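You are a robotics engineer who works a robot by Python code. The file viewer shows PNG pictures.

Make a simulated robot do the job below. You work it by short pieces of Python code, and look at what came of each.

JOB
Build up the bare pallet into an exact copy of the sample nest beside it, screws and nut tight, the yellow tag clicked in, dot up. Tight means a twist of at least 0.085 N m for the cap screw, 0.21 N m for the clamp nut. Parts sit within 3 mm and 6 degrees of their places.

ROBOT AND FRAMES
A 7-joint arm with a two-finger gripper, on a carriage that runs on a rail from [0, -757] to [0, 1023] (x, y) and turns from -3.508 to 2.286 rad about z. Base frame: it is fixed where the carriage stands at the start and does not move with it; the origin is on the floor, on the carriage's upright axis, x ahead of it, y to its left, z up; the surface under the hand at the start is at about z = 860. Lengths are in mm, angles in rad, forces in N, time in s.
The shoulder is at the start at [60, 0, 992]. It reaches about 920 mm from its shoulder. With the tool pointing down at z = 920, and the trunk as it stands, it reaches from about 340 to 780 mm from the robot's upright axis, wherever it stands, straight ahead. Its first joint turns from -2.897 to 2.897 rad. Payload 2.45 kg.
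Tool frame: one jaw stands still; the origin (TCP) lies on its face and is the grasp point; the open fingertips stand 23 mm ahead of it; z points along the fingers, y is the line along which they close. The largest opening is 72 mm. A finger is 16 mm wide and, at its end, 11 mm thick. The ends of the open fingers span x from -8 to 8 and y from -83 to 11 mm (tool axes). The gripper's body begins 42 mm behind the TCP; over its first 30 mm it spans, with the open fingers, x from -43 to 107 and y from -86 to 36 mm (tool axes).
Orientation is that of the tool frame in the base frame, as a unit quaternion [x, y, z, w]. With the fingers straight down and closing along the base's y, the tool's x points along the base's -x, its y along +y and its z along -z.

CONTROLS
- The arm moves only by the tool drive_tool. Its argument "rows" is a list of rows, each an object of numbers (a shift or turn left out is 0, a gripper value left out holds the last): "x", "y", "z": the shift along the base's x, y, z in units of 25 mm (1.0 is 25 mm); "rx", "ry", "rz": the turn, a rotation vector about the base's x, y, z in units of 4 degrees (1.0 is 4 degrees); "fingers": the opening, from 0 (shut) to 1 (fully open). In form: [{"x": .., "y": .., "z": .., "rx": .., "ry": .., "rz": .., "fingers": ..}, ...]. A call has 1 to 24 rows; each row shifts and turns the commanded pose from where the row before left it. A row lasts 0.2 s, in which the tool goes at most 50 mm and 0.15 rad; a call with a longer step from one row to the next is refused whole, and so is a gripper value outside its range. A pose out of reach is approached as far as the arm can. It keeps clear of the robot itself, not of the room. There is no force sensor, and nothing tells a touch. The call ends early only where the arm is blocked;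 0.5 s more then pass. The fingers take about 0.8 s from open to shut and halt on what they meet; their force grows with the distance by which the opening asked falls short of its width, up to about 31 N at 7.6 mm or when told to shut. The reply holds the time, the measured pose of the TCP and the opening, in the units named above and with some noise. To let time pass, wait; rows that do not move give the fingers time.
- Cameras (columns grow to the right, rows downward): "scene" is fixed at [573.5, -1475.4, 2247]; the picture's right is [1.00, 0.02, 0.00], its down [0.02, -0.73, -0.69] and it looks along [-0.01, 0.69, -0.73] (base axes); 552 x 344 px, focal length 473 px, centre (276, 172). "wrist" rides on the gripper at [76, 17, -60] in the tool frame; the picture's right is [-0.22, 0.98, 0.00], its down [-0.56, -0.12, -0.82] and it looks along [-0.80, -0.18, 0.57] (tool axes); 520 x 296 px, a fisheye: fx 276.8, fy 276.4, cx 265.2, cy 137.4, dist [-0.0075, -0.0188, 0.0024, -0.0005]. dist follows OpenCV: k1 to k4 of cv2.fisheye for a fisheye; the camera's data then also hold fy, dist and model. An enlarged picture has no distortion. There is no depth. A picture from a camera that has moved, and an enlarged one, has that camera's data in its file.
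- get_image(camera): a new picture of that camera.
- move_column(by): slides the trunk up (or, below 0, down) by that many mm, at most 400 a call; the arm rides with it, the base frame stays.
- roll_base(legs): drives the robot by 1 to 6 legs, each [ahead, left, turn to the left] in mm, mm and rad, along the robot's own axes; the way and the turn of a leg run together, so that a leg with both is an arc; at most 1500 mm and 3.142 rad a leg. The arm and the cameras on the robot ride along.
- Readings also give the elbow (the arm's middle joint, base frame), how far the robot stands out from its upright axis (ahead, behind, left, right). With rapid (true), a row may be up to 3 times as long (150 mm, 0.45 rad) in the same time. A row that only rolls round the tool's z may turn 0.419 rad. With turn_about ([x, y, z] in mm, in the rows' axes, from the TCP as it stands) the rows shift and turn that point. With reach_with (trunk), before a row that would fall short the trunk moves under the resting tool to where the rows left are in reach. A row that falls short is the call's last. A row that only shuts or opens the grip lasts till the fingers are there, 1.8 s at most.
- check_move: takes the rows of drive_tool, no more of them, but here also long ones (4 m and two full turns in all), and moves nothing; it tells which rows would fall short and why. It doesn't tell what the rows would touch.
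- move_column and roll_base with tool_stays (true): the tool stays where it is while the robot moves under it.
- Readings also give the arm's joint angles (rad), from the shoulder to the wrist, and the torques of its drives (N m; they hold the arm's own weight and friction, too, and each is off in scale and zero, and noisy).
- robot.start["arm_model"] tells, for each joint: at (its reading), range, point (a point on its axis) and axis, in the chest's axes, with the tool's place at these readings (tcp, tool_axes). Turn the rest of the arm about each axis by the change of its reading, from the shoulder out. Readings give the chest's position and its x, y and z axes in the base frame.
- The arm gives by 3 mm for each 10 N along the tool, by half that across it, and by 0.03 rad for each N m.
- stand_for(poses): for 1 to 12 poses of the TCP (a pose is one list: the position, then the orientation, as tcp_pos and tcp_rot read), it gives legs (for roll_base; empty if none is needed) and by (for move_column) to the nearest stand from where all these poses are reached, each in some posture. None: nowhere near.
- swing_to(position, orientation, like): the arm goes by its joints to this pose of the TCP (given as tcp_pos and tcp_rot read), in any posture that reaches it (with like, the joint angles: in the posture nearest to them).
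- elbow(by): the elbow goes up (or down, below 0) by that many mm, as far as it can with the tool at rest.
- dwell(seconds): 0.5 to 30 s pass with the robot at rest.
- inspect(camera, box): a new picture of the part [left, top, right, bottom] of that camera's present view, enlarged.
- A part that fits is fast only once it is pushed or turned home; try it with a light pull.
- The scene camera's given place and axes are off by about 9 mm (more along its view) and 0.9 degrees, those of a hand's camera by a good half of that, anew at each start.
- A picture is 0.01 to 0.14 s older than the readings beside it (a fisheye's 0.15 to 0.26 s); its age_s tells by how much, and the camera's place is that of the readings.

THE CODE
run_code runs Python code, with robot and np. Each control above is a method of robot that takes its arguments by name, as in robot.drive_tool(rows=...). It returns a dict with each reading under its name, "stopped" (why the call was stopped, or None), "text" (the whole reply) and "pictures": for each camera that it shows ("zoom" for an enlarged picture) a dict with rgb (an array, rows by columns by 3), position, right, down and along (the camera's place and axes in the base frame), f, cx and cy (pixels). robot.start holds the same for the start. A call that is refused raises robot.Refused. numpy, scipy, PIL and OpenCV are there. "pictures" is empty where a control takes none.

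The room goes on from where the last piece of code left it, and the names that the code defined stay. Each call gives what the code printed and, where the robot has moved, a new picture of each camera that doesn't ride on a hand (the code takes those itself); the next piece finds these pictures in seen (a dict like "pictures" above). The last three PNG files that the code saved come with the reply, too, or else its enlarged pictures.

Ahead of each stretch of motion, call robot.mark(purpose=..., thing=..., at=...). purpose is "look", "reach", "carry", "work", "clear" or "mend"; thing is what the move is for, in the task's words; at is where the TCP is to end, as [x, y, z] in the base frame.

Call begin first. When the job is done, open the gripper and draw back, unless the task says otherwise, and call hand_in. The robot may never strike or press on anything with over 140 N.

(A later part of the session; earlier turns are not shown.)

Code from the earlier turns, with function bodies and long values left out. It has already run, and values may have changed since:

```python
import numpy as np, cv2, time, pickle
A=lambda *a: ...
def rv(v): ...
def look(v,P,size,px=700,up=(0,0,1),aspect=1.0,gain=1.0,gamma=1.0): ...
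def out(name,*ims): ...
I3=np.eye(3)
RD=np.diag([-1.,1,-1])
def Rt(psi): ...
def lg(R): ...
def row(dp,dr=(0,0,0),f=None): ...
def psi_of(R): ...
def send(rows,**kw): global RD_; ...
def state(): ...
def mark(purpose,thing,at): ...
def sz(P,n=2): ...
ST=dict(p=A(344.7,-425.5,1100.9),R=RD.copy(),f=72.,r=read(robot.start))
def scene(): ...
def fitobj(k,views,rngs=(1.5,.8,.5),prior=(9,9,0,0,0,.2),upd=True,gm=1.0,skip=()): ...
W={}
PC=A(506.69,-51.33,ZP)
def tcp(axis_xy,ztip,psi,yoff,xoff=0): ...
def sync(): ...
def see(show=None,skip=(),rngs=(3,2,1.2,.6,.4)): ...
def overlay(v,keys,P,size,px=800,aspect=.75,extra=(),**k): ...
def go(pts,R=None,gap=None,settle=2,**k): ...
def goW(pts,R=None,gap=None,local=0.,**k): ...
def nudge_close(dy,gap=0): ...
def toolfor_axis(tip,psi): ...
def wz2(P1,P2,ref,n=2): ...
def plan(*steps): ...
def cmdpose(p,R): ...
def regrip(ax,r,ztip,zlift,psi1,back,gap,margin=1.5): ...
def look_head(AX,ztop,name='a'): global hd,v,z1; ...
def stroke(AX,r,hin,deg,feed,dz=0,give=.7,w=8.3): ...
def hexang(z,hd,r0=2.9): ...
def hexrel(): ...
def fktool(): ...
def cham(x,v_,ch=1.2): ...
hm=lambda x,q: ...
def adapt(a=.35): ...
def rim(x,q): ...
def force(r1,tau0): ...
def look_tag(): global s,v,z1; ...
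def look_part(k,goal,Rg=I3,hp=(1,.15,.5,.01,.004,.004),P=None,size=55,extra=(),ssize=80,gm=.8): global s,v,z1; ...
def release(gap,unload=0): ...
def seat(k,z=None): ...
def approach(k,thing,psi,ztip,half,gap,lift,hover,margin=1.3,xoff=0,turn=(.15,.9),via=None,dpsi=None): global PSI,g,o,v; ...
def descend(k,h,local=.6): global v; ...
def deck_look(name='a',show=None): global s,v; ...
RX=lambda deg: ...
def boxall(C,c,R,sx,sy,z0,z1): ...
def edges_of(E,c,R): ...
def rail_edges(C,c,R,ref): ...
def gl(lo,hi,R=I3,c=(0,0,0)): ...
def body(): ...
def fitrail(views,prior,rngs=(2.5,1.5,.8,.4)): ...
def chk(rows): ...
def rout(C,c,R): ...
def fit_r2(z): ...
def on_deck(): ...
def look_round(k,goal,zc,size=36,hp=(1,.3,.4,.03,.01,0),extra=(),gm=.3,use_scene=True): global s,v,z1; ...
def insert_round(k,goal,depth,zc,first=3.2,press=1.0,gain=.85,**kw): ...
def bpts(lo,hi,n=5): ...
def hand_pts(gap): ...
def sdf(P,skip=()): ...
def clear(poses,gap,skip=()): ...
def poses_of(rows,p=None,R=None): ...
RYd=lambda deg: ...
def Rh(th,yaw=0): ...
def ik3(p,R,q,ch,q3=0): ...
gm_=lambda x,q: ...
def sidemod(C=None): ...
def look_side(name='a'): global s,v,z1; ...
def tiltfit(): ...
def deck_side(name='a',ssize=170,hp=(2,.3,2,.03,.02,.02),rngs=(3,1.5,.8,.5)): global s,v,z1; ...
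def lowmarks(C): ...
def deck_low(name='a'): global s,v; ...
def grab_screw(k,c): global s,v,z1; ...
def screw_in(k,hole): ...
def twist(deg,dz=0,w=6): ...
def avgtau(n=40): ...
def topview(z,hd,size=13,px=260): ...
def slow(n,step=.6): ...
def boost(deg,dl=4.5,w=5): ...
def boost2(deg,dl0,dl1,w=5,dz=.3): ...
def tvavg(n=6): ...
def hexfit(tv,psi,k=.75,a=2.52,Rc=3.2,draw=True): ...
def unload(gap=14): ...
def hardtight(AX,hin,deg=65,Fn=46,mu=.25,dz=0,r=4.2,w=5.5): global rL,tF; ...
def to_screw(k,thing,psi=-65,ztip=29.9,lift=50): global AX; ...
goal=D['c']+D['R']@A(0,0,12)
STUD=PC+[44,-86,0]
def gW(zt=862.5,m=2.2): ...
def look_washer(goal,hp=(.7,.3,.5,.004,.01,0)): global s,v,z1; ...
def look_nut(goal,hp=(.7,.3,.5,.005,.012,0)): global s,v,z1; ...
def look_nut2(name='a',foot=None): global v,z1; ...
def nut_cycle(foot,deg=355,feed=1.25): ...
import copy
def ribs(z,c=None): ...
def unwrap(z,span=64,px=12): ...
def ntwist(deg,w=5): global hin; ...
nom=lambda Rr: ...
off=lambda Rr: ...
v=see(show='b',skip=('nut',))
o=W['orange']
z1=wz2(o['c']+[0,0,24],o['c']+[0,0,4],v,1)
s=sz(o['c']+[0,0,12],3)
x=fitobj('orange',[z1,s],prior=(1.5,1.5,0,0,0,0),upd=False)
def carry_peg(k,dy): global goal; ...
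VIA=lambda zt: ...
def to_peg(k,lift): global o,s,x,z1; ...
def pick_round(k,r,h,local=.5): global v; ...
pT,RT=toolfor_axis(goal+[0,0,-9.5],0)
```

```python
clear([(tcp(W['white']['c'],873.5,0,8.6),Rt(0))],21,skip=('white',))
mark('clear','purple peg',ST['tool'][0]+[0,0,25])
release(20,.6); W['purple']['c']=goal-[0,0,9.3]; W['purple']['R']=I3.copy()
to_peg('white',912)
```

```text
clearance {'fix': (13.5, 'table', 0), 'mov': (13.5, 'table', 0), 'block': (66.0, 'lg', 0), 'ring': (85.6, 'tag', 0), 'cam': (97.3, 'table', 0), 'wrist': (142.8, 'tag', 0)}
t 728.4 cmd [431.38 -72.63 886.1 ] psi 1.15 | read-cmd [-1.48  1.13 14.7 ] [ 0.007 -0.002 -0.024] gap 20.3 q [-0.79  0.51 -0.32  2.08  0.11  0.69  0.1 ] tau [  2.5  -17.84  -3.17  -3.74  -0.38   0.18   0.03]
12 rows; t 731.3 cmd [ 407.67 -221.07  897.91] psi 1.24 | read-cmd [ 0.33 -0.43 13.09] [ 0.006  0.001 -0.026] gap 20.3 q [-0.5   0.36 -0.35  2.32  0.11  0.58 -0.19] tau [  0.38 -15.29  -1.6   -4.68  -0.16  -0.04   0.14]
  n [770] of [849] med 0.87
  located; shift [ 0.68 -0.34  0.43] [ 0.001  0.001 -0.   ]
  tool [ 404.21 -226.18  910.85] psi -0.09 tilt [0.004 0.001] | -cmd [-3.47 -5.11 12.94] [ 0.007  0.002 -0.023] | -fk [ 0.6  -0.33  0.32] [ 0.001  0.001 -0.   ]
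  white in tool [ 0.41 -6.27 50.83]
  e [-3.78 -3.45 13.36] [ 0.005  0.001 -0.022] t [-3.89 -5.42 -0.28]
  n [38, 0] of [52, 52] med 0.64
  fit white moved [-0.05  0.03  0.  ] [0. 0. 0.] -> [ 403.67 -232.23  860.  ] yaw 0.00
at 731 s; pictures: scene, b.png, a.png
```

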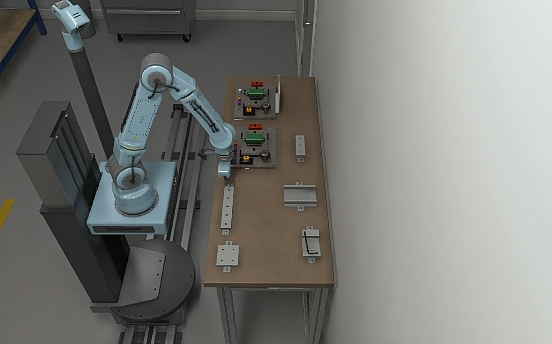

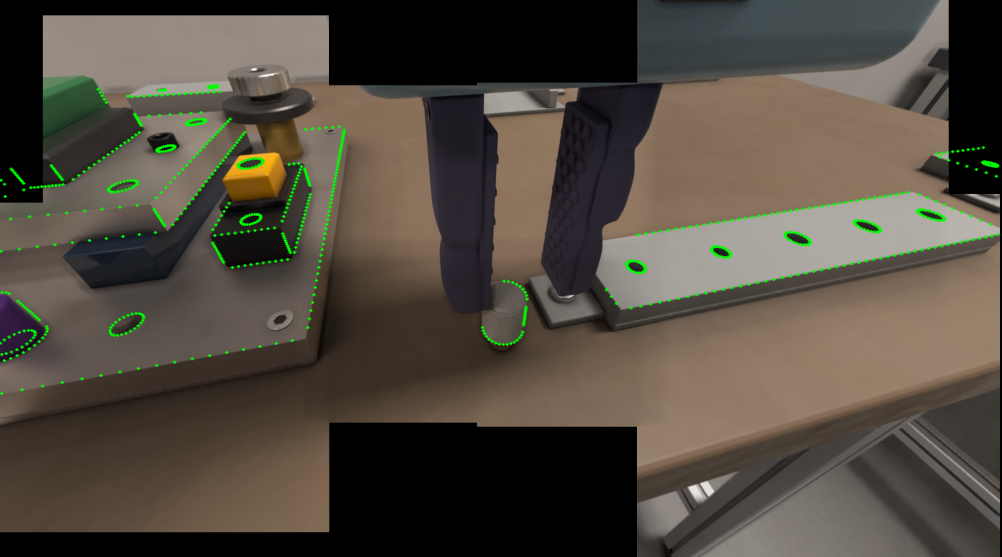

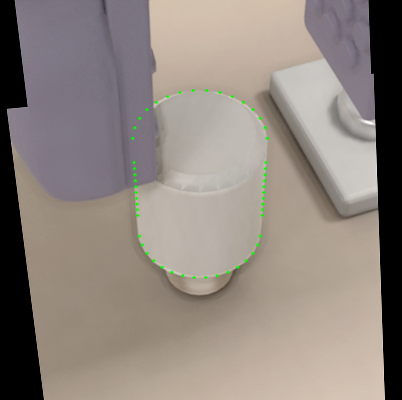

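```python
g=tcp(o['c'],873.5,0,9.0)
pick_round('white',6.93,15,local=.7)
k='white'; goal=PC+[-78.02,60,0]; pT,RT=toolfor_axis(goal+[0,0,3.2],0); p1=ST['tool'][0]; zt=p1[2]+(908-860)
mark('carry','white peg to its hole in the pallet',pT)
goW([[p1[0],p1[1],zt],[pT[0],pT[1],zt],pT],RT,rad=16,acc=6)
look_round(k,goal,14,use_scene=False,hp=(.5,.2,.5,.005,.005,0),extra=('pal',)); adapt()
```

```text
5 rows; t 732.8 cmd [ 407.28 -218.65  883.44] psi 1.31 | read-cmd [-0.78  0.35 12.96] [ 0.003 -0.001 -0.023] gap 20.3 q [-0.49  0.39 -0.33  2.34  0.14  0.52 -0.19] tau [  1.29 -15.93  -1.38  -4.97  -0.1    0.12   0.03]
  n [723] of [789] med 0.96
  located; shift [-0.55  0.53  0.48] [0.001 0.003 0.002]
  tool [ 401.86 -221.8   896.5 ] psi 0.24 tilt [-0.002  0.   ] | -cmd [-5.43 -3.15 13.06] [ 0.004  0.002 -0.019] | -fk [-0.69  0.69  0.25] [0.001 0.003 0.002]
  white in tool [ -1.84 -10.39  36.52]
t 734.1 cmd [ 407.3  -222.01  883.44] psi 1.31 | read-cmd [-0.4   1.11 12.56] [ 0.003 -0.001 -0.023] gap 12.2 q [-0.48  0.39 -0.33  2.34  0.14  0.52 -0.2 ] tau [  1.11 -15.44  -1.51  -4.12  -0.07  -0.01   0.06]
15 rows; t 737.6 cmd [430.6   18.54 900.61] psi 1.27 | read-cmd [-1.5   0.96 13.89] [ 0.001 -0.001 -0.022] gap 12.2 q [-0.92  0.57 -0.3   1.88  0.02  0.85  0.27] tau [  1.28 -21.95  -1.8   -5.85  -0.14   0.19   0.09]
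  n [687] of [713] med 1.08
  located; shift [-0.19  0.16  0.13] [-0.    -0.001  0.001]
  tool [426.44  15.42 914.78] psi 0.24 tilt [-0.002 -0.003] | -cmd [-4.16 -3.12 14.17] [ 0.003 -0.001 -0.018] | -fk [-0.12  0.23  0.2 ] [-0.    -0.001  0.001]
  n [690, 15] of [713, 52] med 0.99
  tool [426.44  15.42 914.79] psi 0.24 tilt [-0.002 -0.002] | -cmd [-4.16 -3.12 14.18] [ 0.003 -0.001 -0.018] | -fk [-0.12  0.22  0.21] [-0.    -0.001  0.001]
  in hand [-1.22 -6.39 36.82] [ 0.    -0.001  0.   ]
  foot - goal [-0.89  0.29  3.74] lean deg [-0.17  0.13]
  e [-3.92 -3.34 13.64] [ 0.004  0.    -0.021] t [-3.93 -5.34 -0.21]
at 738 s; pictures: scene, a.png
```

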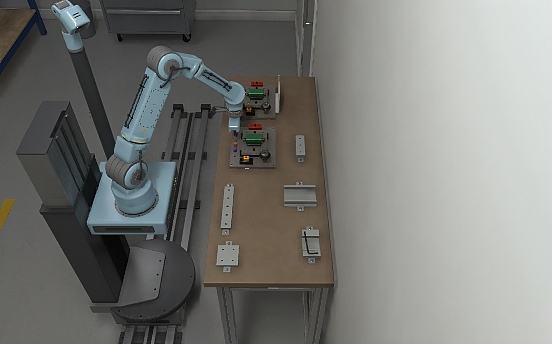

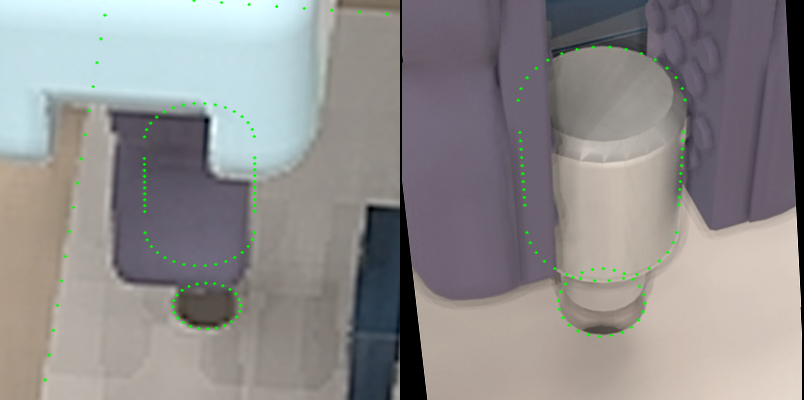

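```python
ok=insert_round('white',goal,9.2,14,gain=.6,use_scene=False,hp=(.4,.2,.4,.005,.005,0),extra=('pal',))
```

```text
5 rows; t 739.2 cmd [431.14  18.37 893.67] psi 1.27 | read-cmd [-0.24  0.43 14.23] [ 0.003 -0.003 -0.022] gap 12.2 q [-0.92  0.58 -0.3   1.88  0.03  0.83  0.27] tau [  1.34 -20.37  -2.07  -5.09  -0.14   0.31   0.04]
  n [652] of [679] med 1.08
  located; shift [-0.09 -0.17  1.84] [0.001 0.    0.001]
  tool [427.68  14.19 909.3 ] psi 0.28 tilt [-0.001 -0.003] | -cmd [-3.46 -4.18 15.63] [ 0.004 -0.001 -0.017] | -fk [-0.08 -0.04  1.81] [0.001 0.    0.001]
  n [664, 15] of [690, 52] med 0.96
  tool [427.73  14.26 909.17] psi 0.25 tilt [-0.002 -0.004] | -cmd [-3.41 -4.11 15.49] [ 0.004 -0.003 -0.018] | -fk [-0.03  0.02  1.67] [ 0.    -0.001  0.001]
  in hand [-0.88 -6.42 36.69] [-0.    -0.001  0.   ]
  foot - goal [ 0.12 -0.88 -1.76] lean deg [-0.3   0.07]
  force [ 0.2 -0.5 -3.2]
NOT IN
at 739 s; pictures: scene, a.png
```

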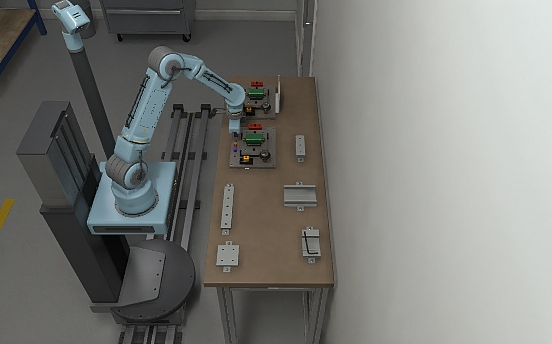

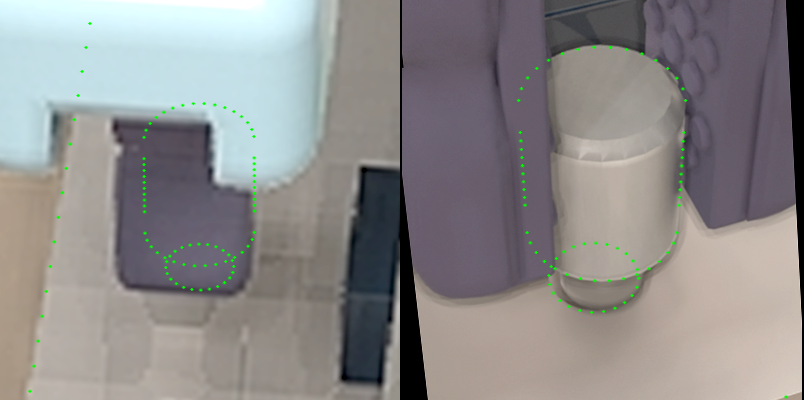

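```python
tau0=ST['r']['tau'].copy()
send([row([0,.5,.6]),row([0,.4,-.6]),row([0,0,-1.5]),row([0,0,-.8]),row([0,0,0]),row([0,0,0])]); state()
print(force(ST['r'],tau0).round(1))
look_round('white',goal,14,use_scene=False,hp=(.3,.2,.3,.005,.005,0),extra=('pal',))
```

```text
t 740.5 cmd [431.14  19.27 891.37] psi 1.27 | read-cmd [-0.54  1.53 14.03] [-0.001 -0.005 -0.02 ] gap 12.2 q [-0.92  0.59 -0.3   1.88  0.03  0.82  0.27] tau [ -0.03 -20.9   -0.85  -4.49   0.17   0.52   0.03]
[-3.4  0.8  1.3]
  n [641] of [666] med 1.06
  located; shift [ 0.29 -0.45 -0.57] [-0.001 -0.001 -0.001]
  tool [427.68  15.37 904.63] psi 0.27 tilt [-0.004 -0.007] | -cmd [-3.46 -3.9  13.26] [ 0.001 -0.005 -0.018] | -fk [ 0.33 -0.56 -0.49] [-0.001 -0.001 -0.001]
  n [656, 15] of [677, 52] med 1.02
  tool [427.67  15.34 904.66] psi 0.27 tilt [-0.004 -0.006] | -cmd [-3.47 -3.93 13.28] [ 0.002 -0.005 -0.017] | -fk [ 0.32 -0.58 -0.46] [-0.001 -0.001 -0.001]
  in hand [-0.8 -6.4 36.6] [ 0.    -0.001 -0.   ]
  foot - goal [ 0.07  0.14 -6.16] lean deg [-0.44  0.21]
at 741 s; pictures: scene, a.png
```

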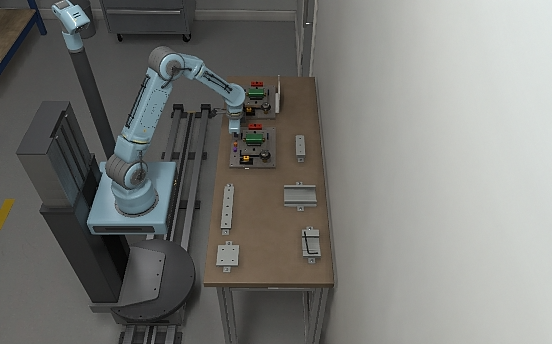

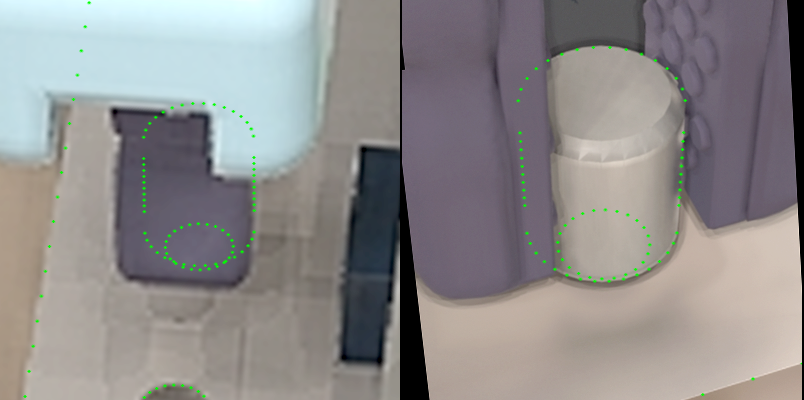

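```python
go([ST['p']+[0,0,-4.6]],v=3,acc=2)
look_round('white',goal,14,use_scene=False,hp=(.3,.2,.3,.005,.005,0),extra=('pal',)); print(force(ST['r'],tau0).round(1))
assert (o['c']-goal)[2]<-8.8
p1=ST['tool'][0]; pE=A(385,10,1010); mark('clear','white peg and the finished nest',pE)
release(20,.6); W['white']['c']=goal-[0,0,9.3]; W['white']['R']=I3.copy()
goW([p1+[0,1.2,4],p1+[0,1.2,50],pE],Rt(0),gap=72,fing=(.4,1),rad=20,acc=6)
v=see(show='b')
s=sz(PC+[0,0,15],3); s2=sz(PC+[0,300,15],3)
out('a',look(s,PC+[0,0,18],250,760).img,look(s2,PC+[0,300,18],250,760).img)
```

```text
3 rows; t 741.6 cmd [431.14  19.27 886.77] psi 1.27 | read-cmd [ 1.66  0.03 13.53] [ 0.001 -0.005 -0.022] gap 12.2 q [-0.92  0.59 -0.3   1.89  0.04  0.81  0.27] tau [  0.87 -18.86  -0.93  -3.36   0.16   0.51   0.  ]
  n [639] of [666] med 1.15
  located; shift [ 0.07 -0.14 -0.39] [-0.    -0.001  0.   ]
  tool [427.7   15.01 901.34] psi 0.26 tilt [-0.002 -0.007] | -cmd [-3.44 -4.26 14.57] [ 0.003 -0.005 -0.018] | -fk [ 0.15 -0.15 -0.3 ] [-0.    -0.001  0.   ]
  n [637, 15] of [661, 52] med 1.05
  tool [427.7   15.01 901.34] psi 0.26 tilt [-0.002 -0.007] | -cmd [-3.44 -4.26 14.57] [ 0.003 -0.005 -0.018] | -fk [ 0.15 -0.15 -0.3 ] [-0.    -0.001  0.   ]
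  in hand [-0.75 -6.55 36.47] [-0.001 -0.001  0.   ]
  foot - goal [ 0.05 -0.28 -9.36] lean deg [-0.44  0.06]
[-2.8 -0.4 -3. ]
t 742.3 cmd [431.14  19.27 887.37] psi 1.27 | read-cmd [-1.04  0.43 13.03] [-0.001 -0.005 -0.02 ] gap 20.4 q [-0.92  0.59 -0.3   1.89  0.04  0.8   0.27] tau [  1.43 -21.51  -1.99  -5.69  -0.14   0.2   -0.06]
9 rows; t 744.6 cmd [388.92  13.34 996.36] psi 1.19 | read-cmd [ 0.08 -0.34 15.04] [ 0.    -0.004 -0.021] gap 71.9 q [-1.02  0.36 -0.34  1.89 -0.15  1.07  0.33] tau [  1.51 -17.09  -1.74  -6.57  -0.02   0.02   0.  ]
  n [1121] of [1138] med 1.07
  located; shift [0.55 0.06 0.31] [-0.    -0.002 -0.003]
  tool [ 384.67    8.88 1010.72] psi 0.20 tilt [-0.002 -0.003] | -cmd [-4.24 -4.46 14.37] [ 0.002 -0.003 -0.017] | -fk [ 0.58 -0.15  0.43] [-0.    -0.002 -0.003]
at 745 s; pictures: scene, b.png, a.png
```

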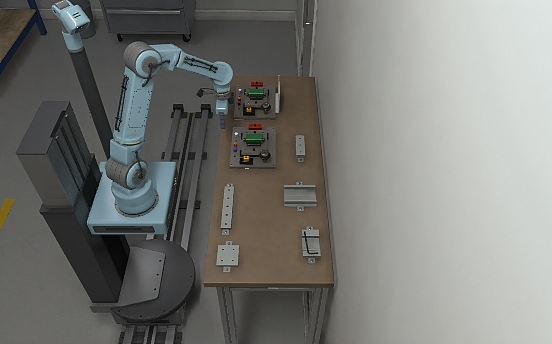

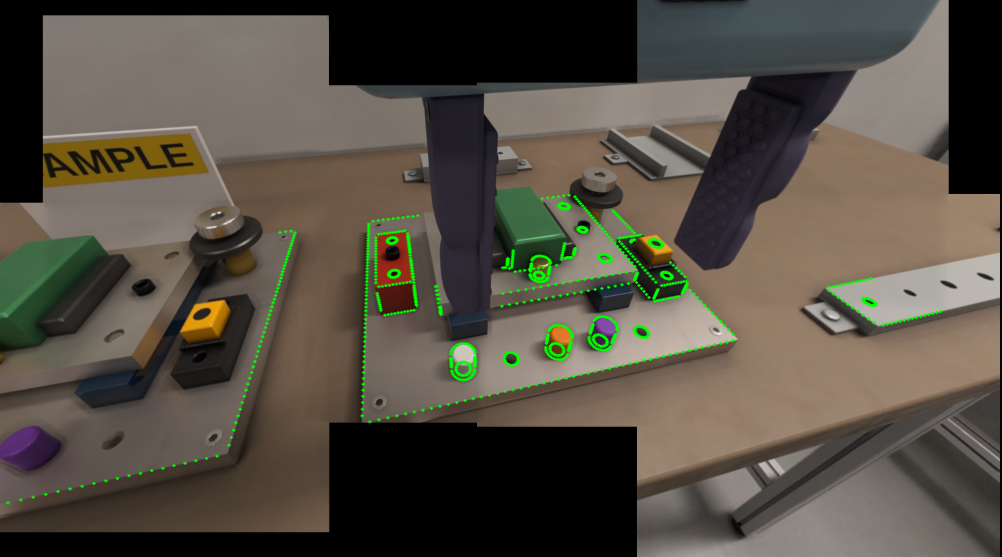

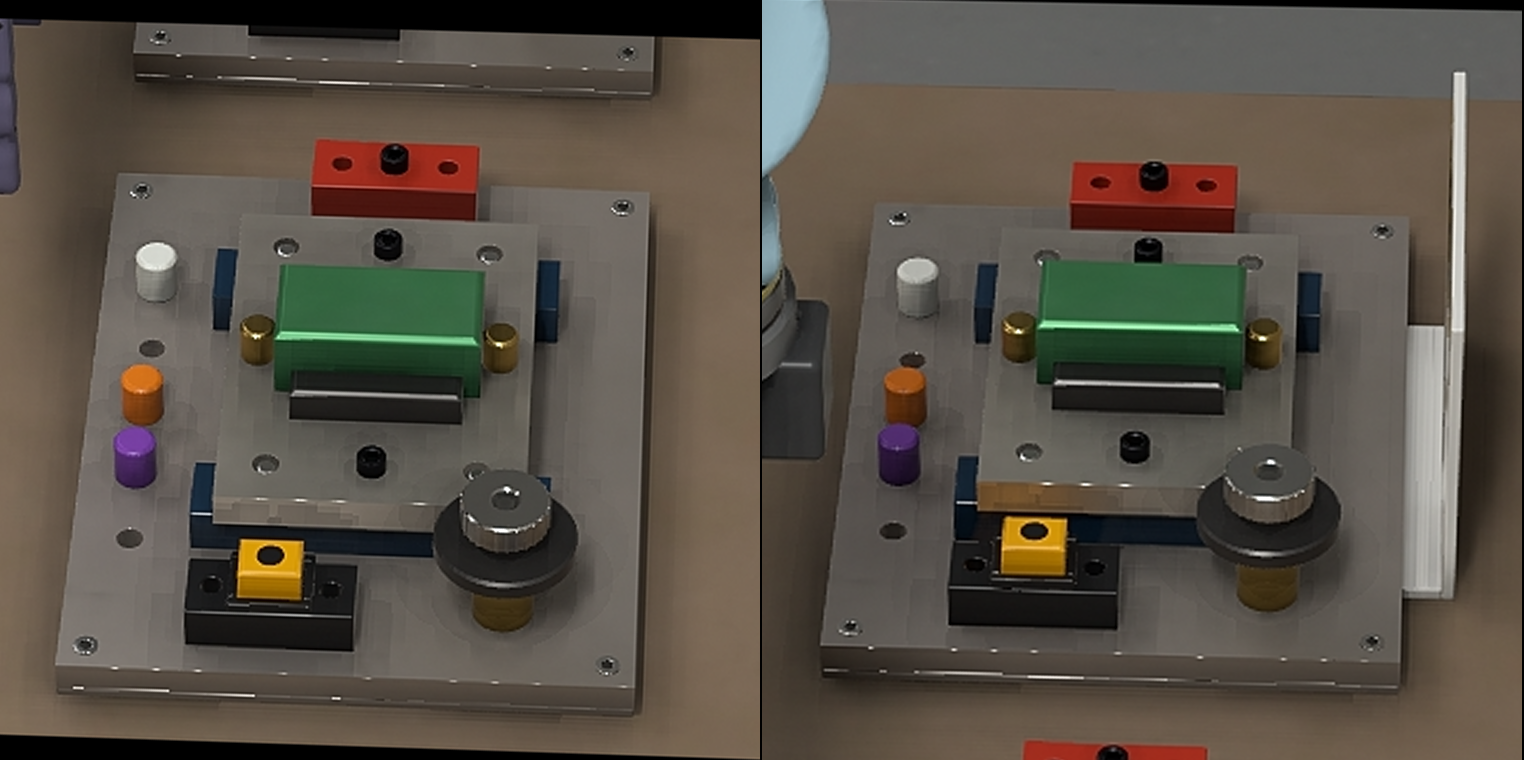

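```python
Wkeep=copy.deepcopy(W)
W['washer']['cyls']=[(0,0,22.9,0.3,5.0,'b'),(0,0,22.1,5,6,'t')]; W['nut']['cyls']=[(0,0,14.05,4.9,14.3,'tb')]; W['spacer']['cyls']=[(0,0,9.95,0.4,27.4,'vb')]
for k in ('scrA','scrB','scrC'): W[k]['cyls']=[(0,0,4.95,33.1,38.7,'tvb')]
W['tag']['boxes']=[(0,0,20,16,5,12.3,'tv')]
for k in ('rA','rB'): print(k,W[k]['boxes'])
keys=['pal','rA','rB','deck','red','holder','tag','rail2','pin1','pin2','green','scrA','scrB','scrC','spacer','washer','nut','purple','orange','white']
import io,contextlib
res={}; smp=W.pop('smp')
for nm,sv,dy in (('mine',s,0),('sample',s2,300)):
    for k in keys+['rail1']: W[k]['c']=Wkeep[k]['c']+[0,dy,0]
    for k in keys:
        with contextlib.redirect_stdout(io.StringIO()):
            try: x=fitobj(k,[sv],rngs=(2,1,.5),prior=(3,0,3,0,0,0),upd=False); res[nm,k]=x[[0,2]]
            except Exception as e: res[nm,k]=A(np.nan,np.nan)
for k in keys: print('%-7s mine - sample: across %.2f, up/along %.2f'%(k,*(res['mine',k]-res['sample',k]-res['mine','pal']+res['sample','pal'])))
W['smp']=smp
for k in Wkeep: W[k].update(Wkeep[k])
T_=W['tag']['c']+[0,0,5]; N_=STUD+[0,0,30]
out('a',look(s,T_,62,400).img,look(s2,T_+[0,300,0],62,400).img,look(s,N_,70,400).img,look(s2,N_+[0,300,0],70,400).img)
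S9=scene(); out('b',look(S9,A(575,-250,860),900,900,aspect=.9).img)
```

```text
rA [(-54.2, 0, 7.5, 23.9, 0.1, 15.85, ''), (54.2, 0, 7.5, 23.9, 0.1, 15.85, ''), (0, 0, 101, 23.9, 0, 14, '')]
rB [(-54.2, 0, 7.5, 23.9, 0.1, 15.85, ''), (54.2, 0, 7.5, 23.9, 0.1, 15.85, ''), (0, 0, 101, 23.9, 0, 14, '')]
pal     mine - sample: across 0.00, up/along 0.00
rA      mine - sample: across nan, up/along nan
rB      mine - sample: across nan, up/along nan
deck    mine - sample: across -0.10, up/along 0.07
red     mine - sample: across 0.19, up/along 0.13
holder  mine - sample: across 0.19, up/along -0.98
tag     mine - sample: across 0.23, up/along -0.50
rail2   mine - sample: across 0.14, up/along -0.34
pin1    mine - sample: across -0.47, up/along -0.38
pin2    mine - sample: across 0.24, up/along -0.51
green   mine - sample: across -0.09, up/along -0.42
scrA    mine - sample: across -0.03, up/along -0.32
scrB    mine - sample: across -0.05, up/along 0.00
scrC    mine - sample: across -0.07, up/along -0.19
spacer  mine - sample: across -0.14, up/along -0.46
washer  mine - sample: across 0.26, up/along -0.59
nut     mine - sample: across -0.02, up/along -0.34
purple  mine - sample: across -0.54, up/along -0.30
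orange  mine - sample: across -0.57, up/along -0.78
white   mine - sample: across -0.57, up/along -0.59
at 745 s; pictures: a.png, b.png
```

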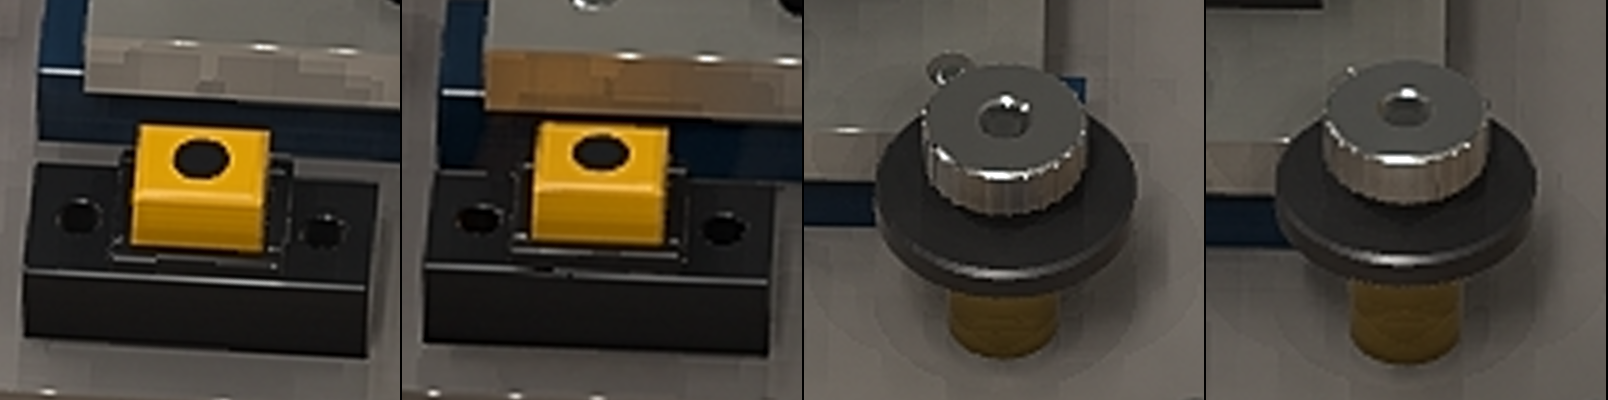

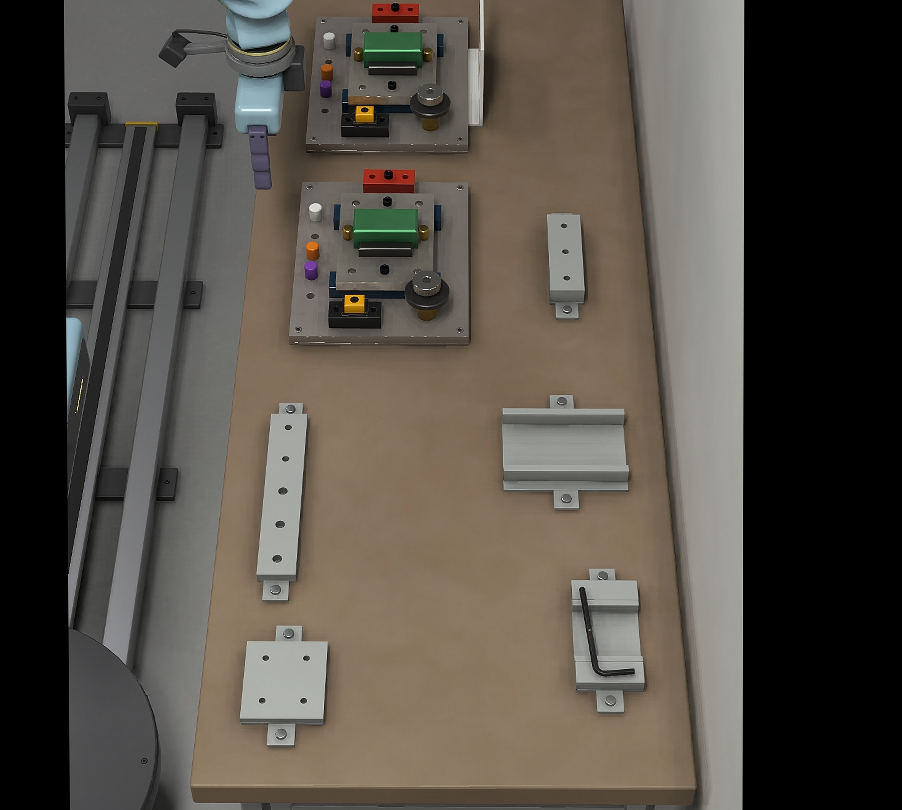

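```python
v=see(rngs=(2,1.2,.6,.4))
ims=[]
za=wz2(W['tag']['c']+[0,0,14],W['tag']['c']+[0,0,-10],v,1); ims.append(overlay(za,['tag','holder'],W['tag']['c']+[0,0,0],75,450,.9,gain=1.3))
for k in ('tag','holder'): W[k]['c']=W[k]['c']+[0,300,0]
zb_=wz2(W['tag']['c']+[0,0,14],W['tag']['c']+[0,0,-10],v,1); ims.append(overlay(zb_,['tag','holder'],W['tag']['c']+[0,0,0],75,450,.9,gain=1.3))
for k in ('tag','holder'): W[k]['c']=W[k]['c']-[0,300,0]
zc_=wz2(W['green']['c']+[-20,10,26],W['green']['c']+[-30,10,0],v,2); ims.append(overlay(zc_,['rail1','rail2','green'],W['green']['c']+[-20,5,8],110,540,.75,gain=1.5))
out('a',*ims); print(ST['r']['gap'])
```

```text
n [1116] of [1138] med 1.07
  located; shift [0.54 0.11 0.26] [-0.001 -0.002 -0.003]
  tool [ 384.68    8.91 1010.69] psi 0.19 tilt [-0.002 -0.003] | -cmd [-4.24 -4.43 14.34] [ 0.002 -0.003 -0.017] | -fk [ 0.59 -0.12  0.4 ] [-0.001 -0.002 -0.003]
71.9
at 745 s; pictures: a.png
```

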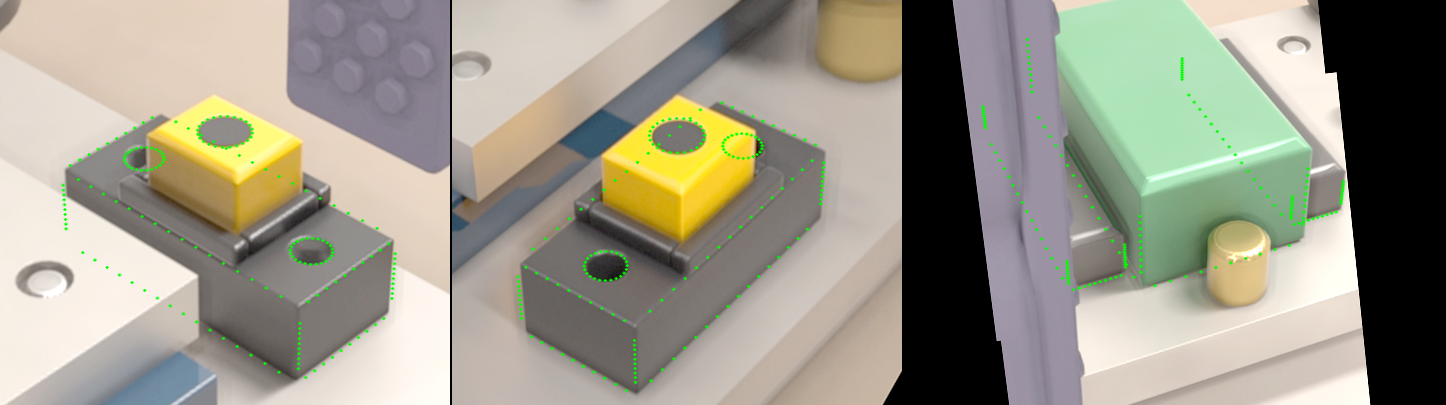

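Request:
hand_in()

```text
Handed in.
```

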